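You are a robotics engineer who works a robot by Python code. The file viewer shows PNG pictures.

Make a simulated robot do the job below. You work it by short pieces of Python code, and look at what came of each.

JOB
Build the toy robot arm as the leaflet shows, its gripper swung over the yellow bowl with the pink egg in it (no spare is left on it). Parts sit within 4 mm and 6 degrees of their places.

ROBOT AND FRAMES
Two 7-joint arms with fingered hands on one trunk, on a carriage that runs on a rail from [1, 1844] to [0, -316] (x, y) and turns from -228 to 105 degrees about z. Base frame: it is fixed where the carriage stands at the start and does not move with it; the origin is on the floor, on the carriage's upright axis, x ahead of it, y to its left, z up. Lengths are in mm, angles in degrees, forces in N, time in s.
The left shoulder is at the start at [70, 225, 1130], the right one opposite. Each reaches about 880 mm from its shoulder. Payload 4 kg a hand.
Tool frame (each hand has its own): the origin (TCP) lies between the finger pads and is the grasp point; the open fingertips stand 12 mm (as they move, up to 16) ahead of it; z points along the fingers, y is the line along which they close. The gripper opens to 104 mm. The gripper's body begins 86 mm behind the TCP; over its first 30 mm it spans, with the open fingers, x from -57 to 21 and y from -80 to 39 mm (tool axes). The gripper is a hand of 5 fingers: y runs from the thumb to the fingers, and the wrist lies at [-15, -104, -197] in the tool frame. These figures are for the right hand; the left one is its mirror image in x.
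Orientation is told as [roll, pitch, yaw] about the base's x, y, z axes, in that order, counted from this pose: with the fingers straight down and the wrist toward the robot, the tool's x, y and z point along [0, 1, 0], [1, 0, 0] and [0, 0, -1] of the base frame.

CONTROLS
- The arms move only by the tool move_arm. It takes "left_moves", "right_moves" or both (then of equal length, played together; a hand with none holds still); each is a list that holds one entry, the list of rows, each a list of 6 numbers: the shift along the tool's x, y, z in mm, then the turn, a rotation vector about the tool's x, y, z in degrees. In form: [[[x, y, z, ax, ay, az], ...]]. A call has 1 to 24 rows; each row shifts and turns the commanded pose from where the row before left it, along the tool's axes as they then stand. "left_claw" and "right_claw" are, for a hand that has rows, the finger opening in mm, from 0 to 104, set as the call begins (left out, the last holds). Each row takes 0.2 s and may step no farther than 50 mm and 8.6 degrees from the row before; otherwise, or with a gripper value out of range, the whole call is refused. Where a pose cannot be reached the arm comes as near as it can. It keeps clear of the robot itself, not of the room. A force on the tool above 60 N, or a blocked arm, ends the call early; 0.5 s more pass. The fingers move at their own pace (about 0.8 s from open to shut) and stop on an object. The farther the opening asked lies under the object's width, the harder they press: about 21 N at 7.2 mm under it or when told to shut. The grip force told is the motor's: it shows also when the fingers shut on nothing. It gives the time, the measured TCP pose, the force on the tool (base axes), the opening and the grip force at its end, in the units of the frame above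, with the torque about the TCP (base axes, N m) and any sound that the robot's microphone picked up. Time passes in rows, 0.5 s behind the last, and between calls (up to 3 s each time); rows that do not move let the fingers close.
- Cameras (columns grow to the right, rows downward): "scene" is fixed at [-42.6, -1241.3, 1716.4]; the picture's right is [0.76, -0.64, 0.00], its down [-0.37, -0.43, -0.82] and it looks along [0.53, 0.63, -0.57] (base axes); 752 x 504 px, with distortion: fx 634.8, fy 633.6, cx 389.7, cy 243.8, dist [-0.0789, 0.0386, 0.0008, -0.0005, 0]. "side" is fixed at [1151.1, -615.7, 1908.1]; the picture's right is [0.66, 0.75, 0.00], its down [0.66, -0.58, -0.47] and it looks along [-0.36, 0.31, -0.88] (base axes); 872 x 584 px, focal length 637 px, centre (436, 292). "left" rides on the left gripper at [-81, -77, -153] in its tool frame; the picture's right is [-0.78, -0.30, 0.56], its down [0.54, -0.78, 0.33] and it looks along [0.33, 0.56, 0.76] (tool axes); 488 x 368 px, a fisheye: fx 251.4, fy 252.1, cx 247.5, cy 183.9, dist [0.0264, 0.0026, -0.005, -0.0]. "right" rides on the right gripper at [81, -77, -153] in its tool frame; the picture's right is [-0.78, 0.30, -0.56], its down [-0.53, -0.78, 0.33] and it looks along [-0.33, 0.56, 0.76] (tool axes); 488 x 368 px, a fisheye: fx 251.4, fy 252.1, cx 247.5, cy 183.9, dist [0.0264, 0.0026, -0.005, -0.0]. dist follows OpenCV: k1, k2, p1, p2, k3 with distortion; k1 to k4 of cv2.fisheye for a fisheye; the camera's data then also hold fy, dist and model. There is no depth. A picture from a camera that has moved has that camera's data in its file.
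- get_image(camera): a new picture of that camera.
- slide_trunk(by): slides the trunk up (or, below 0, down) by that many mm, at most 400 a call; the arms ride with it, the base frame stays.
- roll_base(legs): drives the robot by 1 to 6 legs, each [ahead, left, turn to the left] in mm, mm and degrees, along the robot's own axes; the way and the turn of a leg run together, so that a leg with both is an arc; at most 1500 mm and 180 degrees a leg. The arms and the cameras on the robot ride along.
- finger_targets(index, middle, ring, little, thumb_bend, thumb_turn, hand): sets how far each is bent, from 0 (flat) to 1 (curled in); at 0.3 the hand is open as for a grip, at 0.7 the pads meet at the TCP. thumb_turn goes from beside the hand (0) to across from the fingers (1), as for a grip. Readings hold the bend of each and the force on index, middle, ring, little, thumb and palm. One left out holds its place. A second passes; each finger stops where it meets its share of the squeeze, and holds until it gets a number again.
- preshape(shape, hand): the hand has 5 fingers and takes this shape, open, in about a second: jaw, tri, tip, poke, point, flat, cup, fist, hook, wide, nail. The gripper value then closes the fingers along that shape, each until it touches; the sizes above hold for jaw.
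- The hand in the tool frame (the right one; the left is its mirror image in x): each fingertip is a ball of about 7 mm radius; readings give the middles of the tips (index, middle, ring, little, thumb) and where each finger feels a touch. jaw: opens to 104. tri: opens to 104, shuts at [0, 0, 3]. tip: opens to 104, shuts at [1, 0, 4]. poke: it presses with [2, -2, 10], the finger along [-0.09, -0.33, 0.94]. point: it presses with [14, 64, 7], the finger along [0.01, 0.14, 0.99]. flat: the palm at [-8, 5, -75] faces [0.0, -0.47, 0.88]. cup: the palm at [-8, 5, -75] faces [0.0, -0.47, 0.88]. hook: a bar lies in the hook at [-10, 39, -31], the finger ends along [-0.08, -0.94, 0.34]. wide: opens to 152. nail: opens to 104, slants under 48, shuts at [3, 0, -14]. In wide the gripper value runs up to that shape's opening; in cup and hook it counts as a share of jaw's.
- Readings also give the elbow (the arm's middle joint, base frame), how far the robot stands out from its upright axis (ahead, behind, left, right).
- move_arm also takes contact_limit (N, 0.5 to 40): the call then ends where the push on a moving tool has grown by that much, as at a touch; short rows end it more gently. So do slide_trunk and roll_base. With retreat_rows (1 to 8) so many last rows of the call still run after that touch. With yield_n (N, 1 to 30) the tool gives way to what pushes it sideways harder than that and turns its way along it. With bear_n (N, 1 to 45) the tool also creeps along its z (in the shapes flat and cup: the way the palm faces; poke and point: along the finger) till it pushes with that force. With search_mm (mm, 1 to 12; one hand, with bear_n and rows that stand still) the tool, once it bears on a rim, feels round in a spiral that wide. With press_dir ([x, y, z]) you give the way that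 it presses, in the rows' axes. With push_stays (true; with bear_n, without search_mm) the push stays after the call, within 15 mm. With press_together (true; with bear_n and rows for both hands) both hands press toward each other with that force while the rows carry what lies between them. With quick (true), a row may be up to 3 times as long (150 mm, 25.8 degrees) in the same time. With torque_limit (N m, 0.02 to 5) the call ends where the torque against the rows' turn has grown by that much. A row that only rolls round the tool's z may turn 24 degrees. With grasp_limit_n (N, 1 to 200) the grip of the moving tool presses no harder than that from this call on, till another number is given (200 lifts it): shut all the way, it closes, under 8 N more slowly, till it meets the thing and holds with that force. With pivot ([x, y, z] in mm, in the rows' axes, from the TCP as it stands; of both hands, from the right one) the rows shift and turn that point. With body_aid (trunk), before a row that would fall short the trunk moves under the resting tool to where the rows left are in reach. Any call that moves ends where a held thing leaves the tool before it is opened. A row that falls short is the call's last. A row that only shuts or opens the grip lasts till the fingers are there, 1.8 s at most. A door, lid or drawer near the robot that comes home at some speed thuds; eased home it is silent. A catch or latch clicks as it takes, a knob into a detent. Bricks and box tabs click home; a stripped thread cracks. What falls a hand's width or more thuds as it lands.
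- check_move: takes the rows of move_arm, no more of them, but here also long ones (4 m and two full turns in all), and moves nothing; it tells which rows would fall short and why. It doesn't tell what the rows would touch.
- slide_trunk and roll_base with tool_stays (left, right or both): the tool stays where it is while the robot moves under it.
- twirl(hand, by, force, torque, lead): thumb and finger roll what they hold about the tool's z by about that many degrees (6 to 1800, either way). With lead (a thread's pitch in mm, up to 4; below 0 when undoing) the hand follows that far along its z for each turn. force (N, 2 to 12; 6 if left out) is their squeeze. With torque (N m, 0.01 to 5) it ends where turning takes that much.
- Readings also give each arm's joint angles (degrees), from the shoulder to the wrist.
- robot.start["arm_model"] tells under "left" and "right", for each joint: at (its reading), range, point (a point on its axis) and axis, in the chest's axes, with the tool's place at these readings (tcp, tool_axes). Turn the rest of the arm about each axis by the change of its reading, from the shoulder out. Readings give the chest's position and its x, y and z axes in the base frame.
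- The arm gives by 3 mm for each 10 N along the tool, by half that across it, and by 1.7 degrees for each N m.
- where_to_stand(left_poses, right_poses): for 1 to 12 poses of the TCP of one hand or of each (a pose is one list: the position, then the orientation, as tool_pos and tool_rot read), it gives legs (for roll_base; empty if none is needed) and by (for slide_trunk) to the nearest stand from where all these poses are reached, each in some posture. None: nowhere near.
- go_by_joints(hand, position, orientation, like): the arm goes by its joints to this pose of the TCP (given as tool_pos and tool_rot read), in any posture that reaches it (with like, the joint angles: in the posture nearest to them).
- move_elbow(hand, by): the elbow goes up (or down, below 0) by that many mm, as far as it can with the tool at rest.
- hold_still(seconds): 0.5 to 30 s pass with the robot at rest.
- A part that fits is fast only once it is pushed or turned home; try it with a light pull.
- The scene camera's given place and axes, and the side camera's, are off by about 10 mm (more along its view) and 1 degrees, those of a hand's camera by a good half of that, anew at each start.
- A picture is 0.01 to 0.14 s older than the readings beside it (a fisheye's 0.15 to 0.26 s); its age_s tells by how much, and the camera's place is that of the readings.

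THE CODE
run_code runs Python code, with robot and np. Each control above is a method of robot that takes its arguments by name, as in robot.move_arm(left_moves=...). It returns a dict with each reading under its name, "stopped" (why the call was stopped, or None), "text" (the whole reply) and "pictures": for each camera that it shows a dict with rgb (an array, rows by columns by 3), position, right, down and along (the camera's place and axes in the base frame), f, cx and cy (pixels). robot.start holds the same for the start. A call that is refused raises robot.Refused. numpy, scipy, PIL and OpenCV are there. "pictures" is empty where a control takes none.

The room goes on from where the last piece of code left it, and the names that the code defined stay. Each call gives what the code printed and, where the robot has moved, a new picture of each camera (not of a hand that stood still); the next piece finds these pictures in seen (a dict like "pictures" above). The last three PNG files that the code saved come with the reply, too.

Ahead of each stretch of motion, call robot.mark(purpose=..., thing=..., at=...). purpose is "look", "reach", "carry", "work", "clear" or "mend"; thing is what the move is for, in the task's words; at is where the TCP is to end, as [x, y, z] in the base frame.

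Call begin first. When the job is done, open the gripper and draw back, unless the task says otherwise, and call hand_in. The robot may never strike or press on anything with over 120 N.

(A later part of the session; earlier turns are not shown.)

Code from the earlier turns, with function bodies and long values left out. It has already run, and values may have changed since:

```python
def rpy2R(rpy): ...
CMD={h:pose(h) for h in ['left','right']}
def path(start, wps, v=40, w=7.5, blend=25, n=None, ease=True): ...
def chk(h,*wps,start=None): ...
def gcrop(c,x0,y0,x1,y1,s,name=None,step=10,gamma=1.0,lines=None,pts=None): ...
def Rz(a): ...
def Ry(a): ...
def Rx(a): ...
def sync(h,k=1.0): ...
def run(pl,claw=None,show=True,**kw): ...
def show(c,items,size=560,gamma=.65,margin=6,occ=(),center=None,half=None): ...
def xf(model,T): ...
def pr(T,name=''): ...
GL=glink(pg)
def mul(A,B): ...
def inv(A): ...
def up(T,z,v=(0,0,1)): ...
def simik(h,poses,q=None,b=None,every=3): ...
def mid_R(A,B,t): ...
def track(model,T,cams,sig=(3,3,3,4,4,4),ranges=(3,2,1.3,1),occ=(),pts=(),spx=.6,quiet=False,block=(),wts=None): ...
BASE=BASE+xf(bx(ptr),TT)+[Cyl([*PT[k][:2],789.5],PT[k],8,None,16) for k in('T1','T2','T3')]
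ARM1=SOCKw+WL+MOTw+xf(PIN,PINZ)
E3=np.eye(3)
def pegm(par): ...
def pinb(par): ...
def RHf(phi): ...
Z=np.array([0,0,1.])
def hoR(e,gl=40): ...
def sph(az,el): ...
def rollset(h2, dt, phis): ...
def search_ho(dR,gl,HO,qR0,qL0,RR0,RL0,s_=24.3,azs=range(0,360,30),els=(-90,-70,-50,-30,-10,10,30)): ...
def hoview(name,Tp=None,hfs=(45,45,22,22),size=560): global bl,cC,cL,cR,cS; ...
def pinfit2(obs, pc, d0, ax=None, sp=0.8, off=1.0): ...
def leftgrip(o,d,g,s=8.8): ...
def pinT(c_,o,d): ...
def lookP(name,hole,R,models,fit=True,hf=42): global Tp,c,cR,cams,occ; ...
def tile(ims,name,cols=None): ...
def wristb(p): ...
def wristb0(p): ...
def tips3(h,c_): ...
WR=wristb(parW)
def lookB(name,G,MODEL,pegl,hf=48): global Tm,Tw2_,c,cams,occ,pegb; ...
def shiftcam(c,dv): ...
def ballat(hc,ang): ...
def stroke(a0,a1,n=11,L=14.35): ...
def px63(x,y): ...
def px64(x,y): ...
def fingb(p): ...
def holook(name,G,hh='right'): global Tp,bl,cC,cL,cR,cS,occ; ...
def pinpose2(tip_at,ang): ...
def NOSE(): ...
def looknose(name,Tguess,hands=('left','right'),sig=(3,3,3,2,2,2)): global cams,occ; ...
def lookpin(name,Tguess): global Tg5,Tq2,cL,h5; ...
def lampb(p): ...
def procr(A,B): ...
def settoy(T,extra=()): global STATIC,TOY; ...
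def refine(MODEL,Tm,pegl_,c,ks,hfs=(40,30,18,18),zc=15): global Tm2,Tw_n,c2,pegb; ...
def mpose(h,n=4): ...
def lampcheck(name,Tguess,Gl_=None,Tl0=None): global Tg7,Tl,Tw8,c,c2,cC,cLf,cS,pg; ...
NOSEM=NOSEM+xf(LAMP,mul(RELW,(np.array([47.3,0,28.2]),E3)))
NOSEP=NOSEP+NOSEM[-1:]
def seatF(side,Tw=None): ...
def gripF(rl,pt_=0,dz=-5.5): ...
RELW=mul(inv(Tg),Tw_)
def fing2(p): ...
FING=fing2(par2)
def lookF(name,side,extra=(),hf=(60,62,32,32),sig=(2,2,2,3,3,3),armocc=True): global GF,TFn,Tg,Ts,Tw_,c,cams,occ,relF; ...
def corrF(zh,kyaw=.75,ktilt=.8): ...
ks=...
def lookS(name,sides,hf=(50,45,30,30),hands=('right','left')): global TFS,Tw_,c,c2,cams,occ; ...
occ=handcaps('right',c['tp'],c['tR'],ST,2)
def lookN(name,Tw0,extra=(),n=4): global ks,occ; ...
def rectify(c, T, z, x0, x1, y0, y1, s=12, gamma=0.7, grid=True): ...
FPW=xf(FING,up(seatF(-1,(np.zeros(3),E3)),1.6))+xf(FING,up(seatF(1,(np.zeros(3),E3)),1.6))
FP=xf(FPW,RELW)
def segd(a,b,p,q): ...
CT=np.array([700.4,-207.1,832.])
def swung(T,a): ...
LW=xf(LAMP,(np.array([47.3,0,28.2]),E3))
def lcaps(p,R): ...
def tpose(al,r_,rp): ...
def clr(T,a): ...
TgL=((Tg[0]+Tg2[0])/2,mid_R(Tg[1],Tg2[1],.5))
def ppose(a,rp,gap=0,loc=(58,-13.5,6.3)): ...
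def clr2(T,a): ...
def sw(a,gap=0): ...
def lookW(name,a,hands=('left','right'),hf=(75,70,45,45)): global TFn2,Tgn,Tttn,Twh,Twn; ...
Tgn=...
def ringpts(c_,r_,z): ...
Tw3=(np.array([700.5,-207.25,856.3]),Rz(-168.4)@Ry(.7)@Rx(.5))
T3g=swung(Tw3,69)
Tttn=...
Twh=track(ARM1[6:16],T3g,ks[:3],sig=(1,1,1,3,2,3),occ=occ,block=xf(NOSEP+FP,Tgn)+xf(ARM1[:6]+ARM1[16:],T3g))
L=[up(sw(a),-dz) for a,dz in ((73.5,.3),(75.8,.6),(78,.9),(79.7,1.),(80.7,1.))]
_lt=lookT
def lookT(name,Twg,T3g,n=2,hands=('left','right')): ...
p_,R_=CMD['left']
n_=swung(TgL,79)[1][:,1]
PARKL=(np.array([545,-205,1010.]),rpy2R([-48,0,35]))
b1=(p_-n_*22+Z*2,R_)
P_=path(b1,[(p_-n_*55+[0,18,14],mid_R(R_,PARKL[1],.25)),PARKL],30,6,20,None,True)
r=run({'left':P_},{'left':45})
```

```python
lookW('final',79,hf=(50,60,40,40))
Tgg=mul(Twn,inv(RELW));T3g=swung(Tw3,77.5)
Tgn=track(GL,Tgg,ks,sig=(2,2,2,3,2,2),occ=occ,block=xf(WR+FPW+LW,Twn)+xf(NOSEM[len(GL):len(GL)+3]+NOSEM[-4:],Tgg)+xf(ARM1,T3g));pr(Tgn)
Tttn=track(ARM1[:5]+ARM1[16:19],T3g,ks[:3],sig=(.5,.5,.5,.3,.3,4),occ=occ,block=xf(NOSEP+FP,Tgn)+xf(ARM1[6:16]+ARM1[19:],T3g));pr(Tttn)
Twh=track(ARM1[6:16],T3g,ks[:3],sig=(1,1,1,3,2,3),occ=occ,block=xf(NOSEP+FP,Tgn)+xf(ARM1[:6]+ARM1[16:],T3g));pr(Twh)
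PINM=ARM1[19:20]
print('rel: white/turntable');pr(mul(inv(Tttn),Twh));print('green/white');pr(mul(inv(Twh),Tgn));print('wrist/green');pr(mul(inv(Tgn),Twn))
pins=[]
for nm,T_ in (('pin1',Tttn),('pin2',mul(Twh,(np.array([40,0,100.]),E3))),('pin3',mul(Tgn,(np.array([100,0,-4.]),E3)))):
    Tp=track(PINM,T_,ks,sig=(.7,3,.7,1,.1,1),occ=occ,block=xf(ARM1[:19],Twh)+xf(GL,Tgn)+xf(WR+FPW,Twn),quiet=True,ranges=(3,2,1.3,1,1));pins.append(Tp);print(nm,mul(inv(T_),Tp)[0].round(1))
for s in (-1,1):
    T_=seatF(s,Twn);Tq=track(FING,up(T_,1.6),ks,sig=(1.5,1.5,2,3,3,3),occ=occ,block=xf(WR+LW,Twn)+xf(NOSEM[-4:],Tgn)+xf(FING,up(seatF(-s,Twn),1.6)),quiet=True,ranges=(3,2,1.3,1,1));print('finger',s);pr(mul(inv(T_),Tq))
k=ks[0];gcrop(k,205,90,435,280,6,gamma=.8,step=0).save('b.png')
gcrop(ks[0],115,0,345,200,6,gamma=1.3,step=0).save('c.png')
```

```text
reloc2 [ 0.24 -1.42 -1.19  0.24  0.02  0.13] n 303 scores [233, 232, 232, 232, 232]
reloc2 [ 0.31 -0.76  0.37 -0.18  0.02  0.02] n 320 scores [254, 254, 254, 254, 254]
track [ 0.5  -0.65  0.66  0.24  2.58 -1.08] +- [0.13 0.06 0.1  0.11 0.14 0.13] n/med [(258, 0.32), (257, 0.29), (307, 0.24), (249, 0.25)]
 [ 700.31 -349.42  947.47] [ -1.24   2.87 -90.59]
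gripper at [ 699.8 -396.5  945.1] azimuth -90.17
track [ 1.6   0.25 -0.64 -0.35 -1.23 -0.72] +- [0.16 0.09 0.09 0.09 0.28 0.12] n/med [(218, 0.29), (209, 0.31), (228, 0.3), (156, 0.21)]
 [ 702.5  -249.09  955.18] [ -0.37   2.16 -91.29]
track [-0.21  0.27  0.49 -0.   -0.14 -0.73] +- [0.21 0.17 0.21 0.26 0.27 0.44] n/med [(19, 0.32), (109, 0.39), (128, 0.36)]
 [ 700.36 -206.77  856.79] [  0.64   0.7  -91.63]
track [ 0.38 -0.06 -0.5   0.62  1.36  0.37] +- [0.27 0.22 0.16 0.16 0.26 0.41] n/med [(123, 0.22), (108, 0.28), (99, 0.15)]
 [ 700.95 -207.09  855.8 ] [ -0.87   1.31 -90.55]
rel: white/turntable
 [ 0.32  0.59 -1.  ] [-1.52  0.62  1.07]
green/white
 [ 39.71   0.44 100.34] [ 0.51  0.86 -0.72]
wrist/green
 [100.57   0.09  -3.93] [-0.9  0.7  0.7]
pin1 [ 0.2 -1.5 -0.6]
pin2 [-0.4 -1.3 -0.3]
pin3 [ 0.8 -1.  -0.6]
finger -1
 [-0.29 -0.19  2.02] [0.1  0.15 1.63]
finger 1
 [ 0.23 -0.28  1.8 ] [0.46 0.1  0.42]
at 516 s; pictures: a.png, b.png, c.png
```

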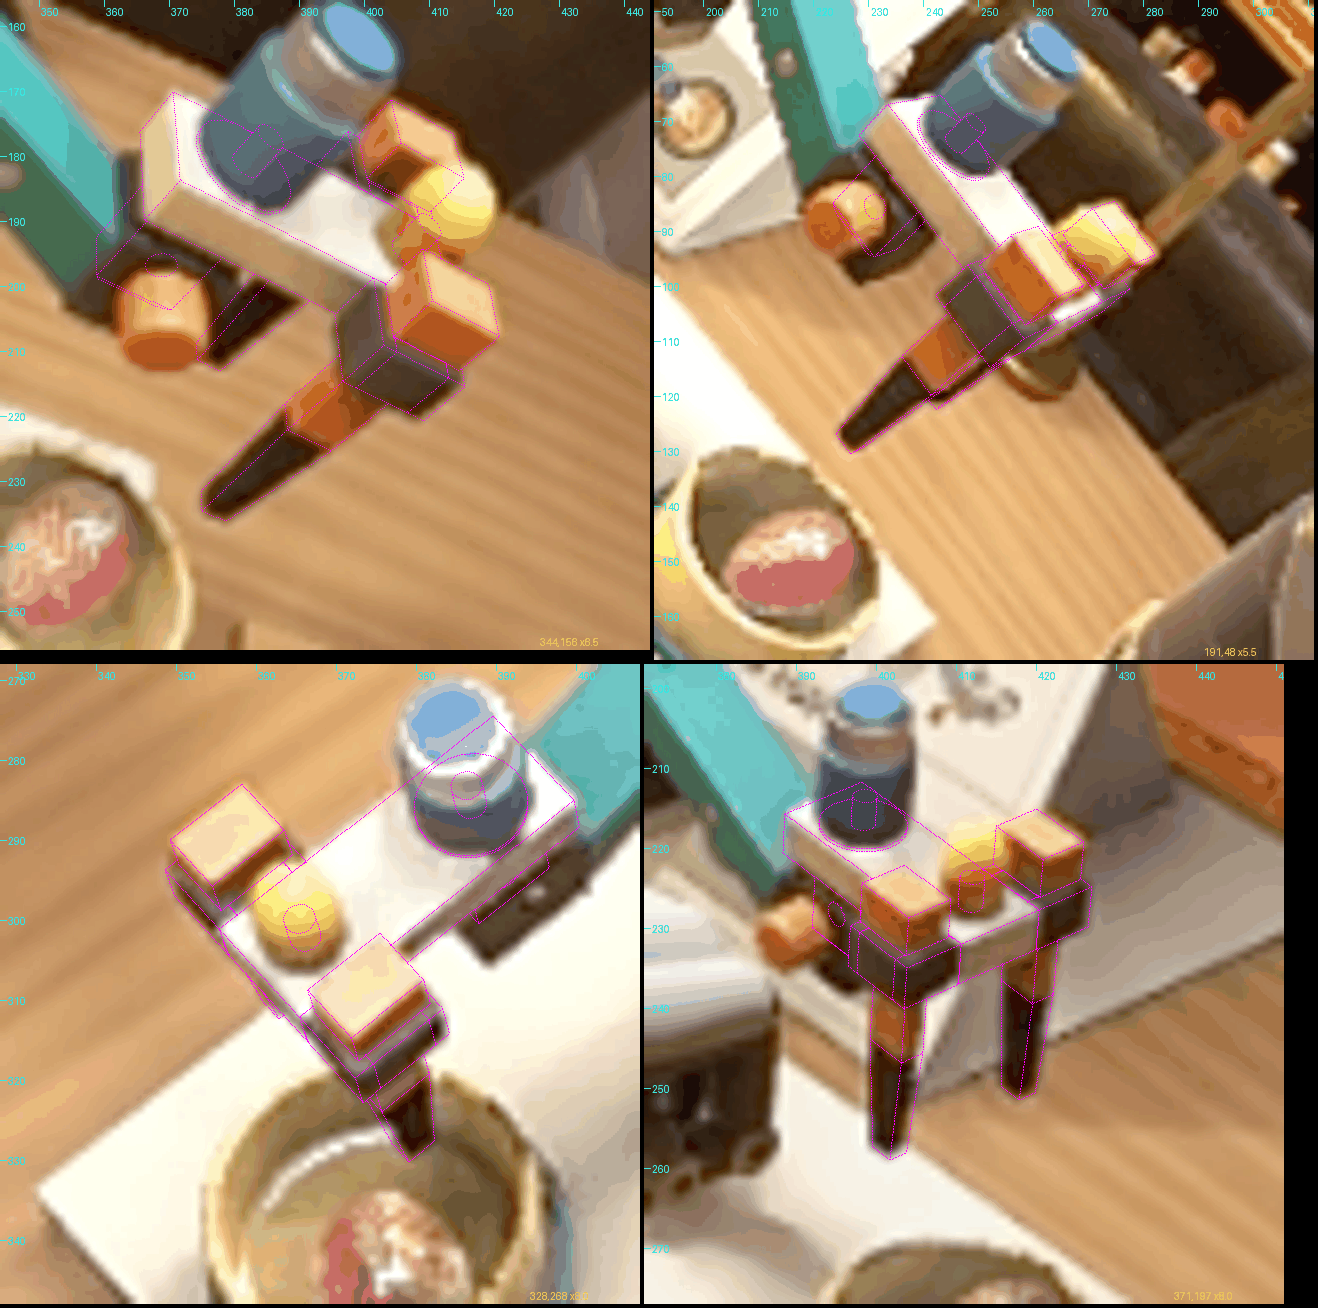

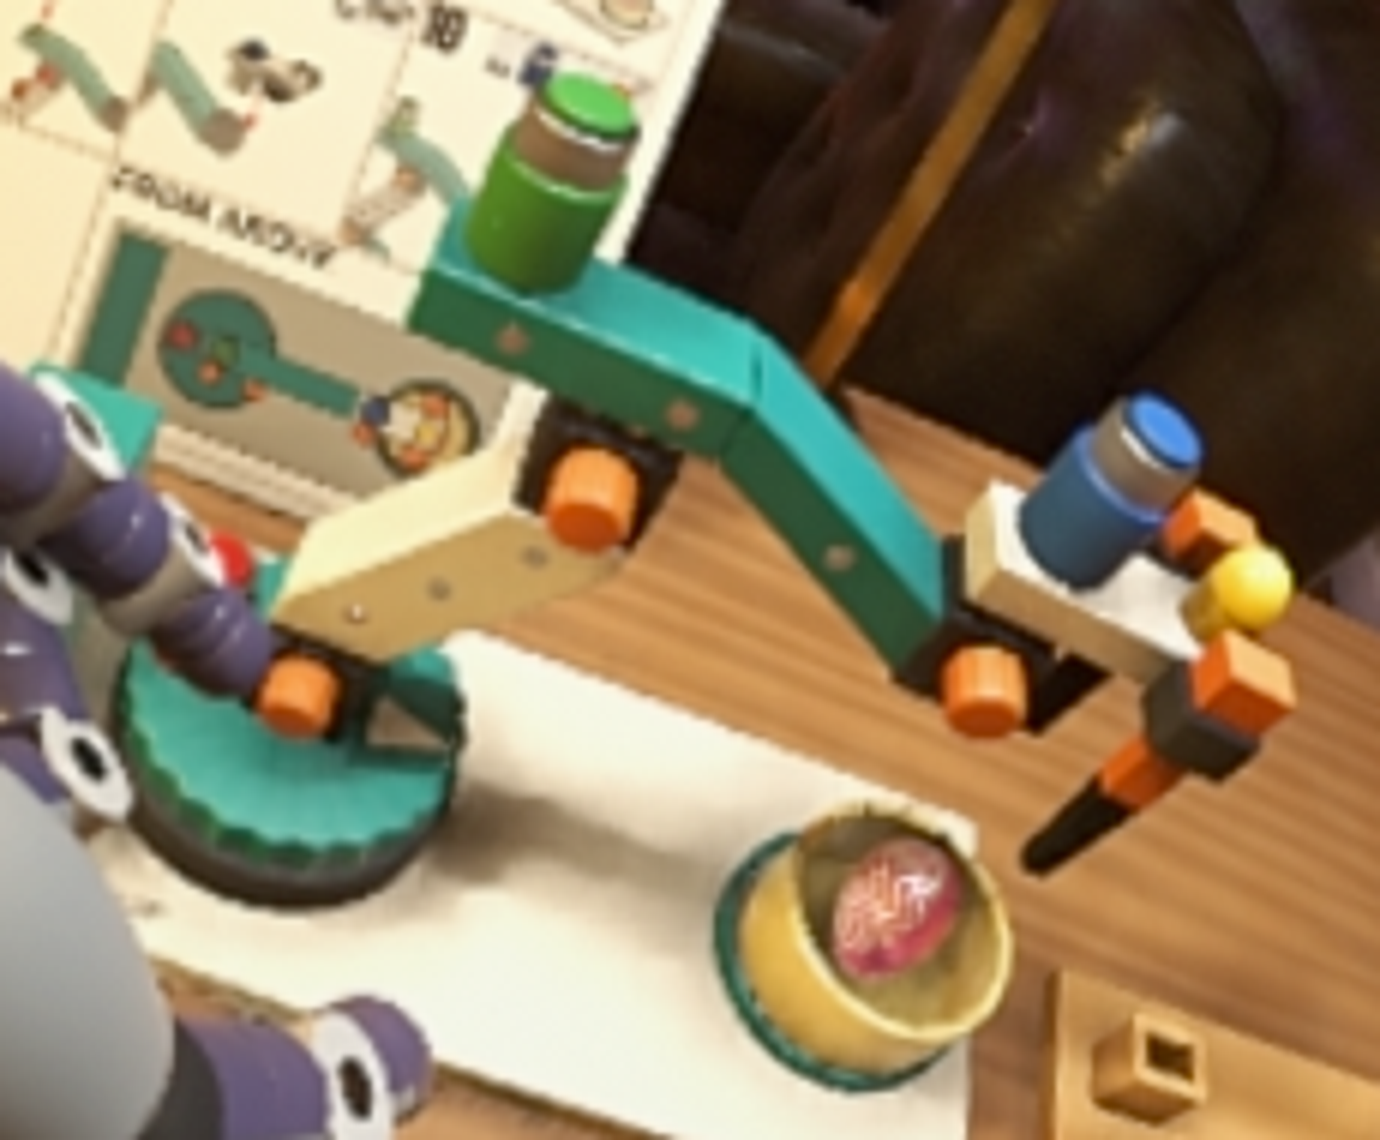

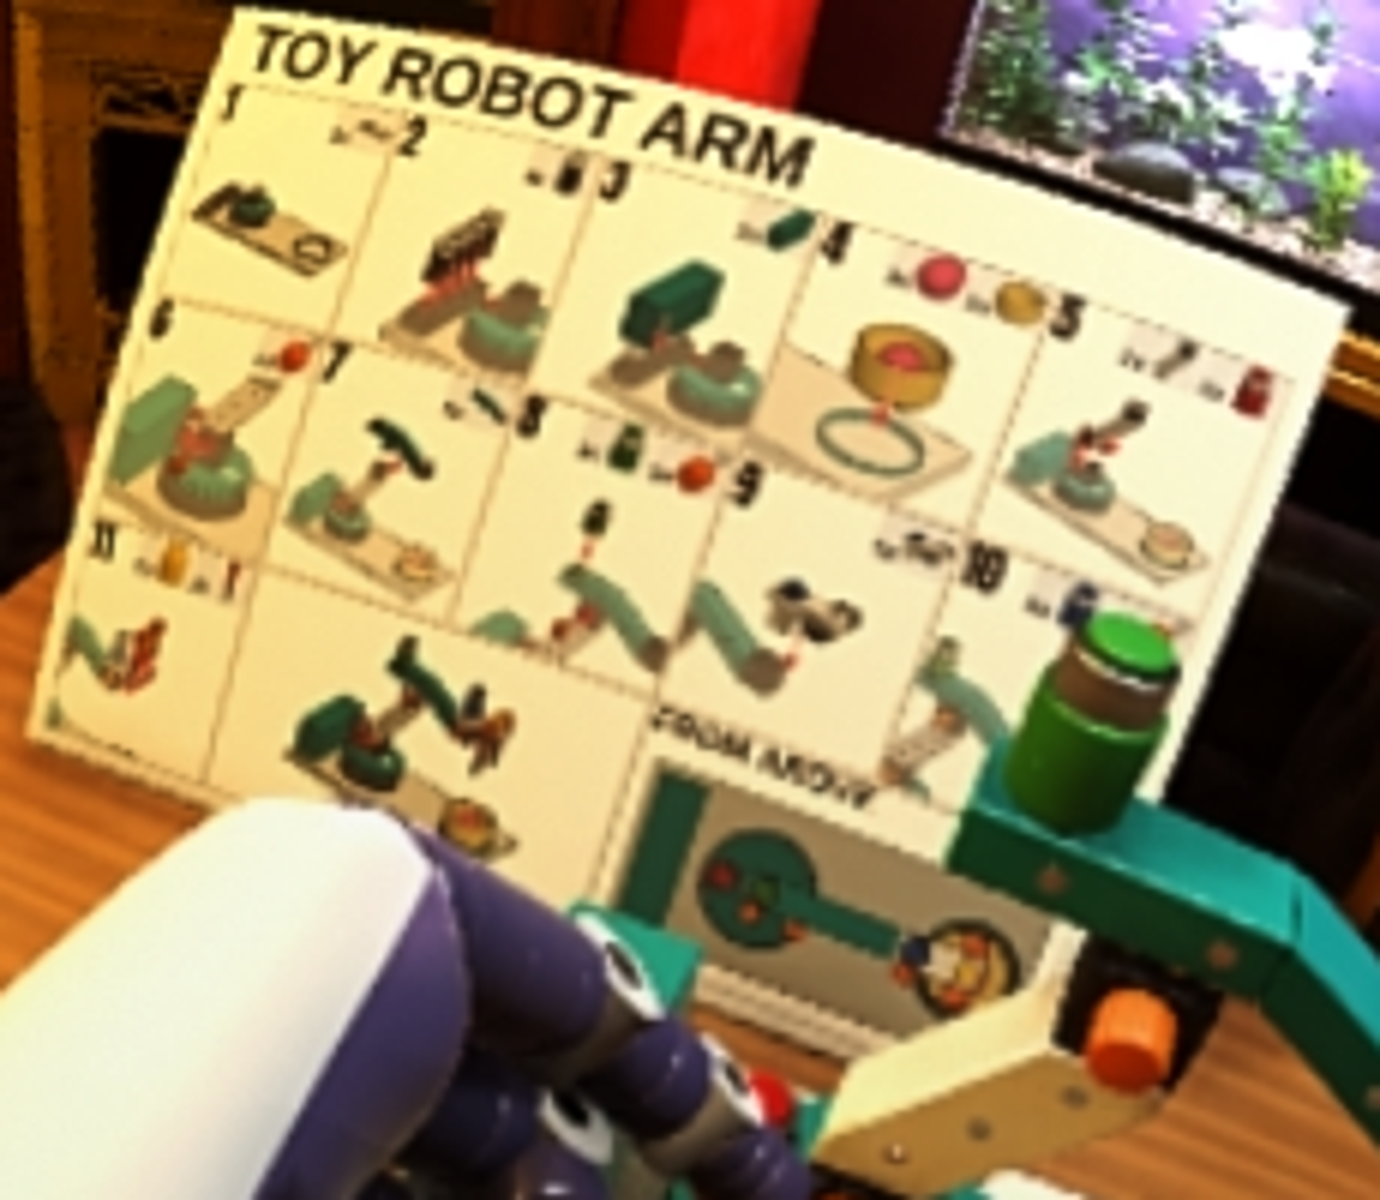

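Request:
hand_in()

```text
Handed in.
```

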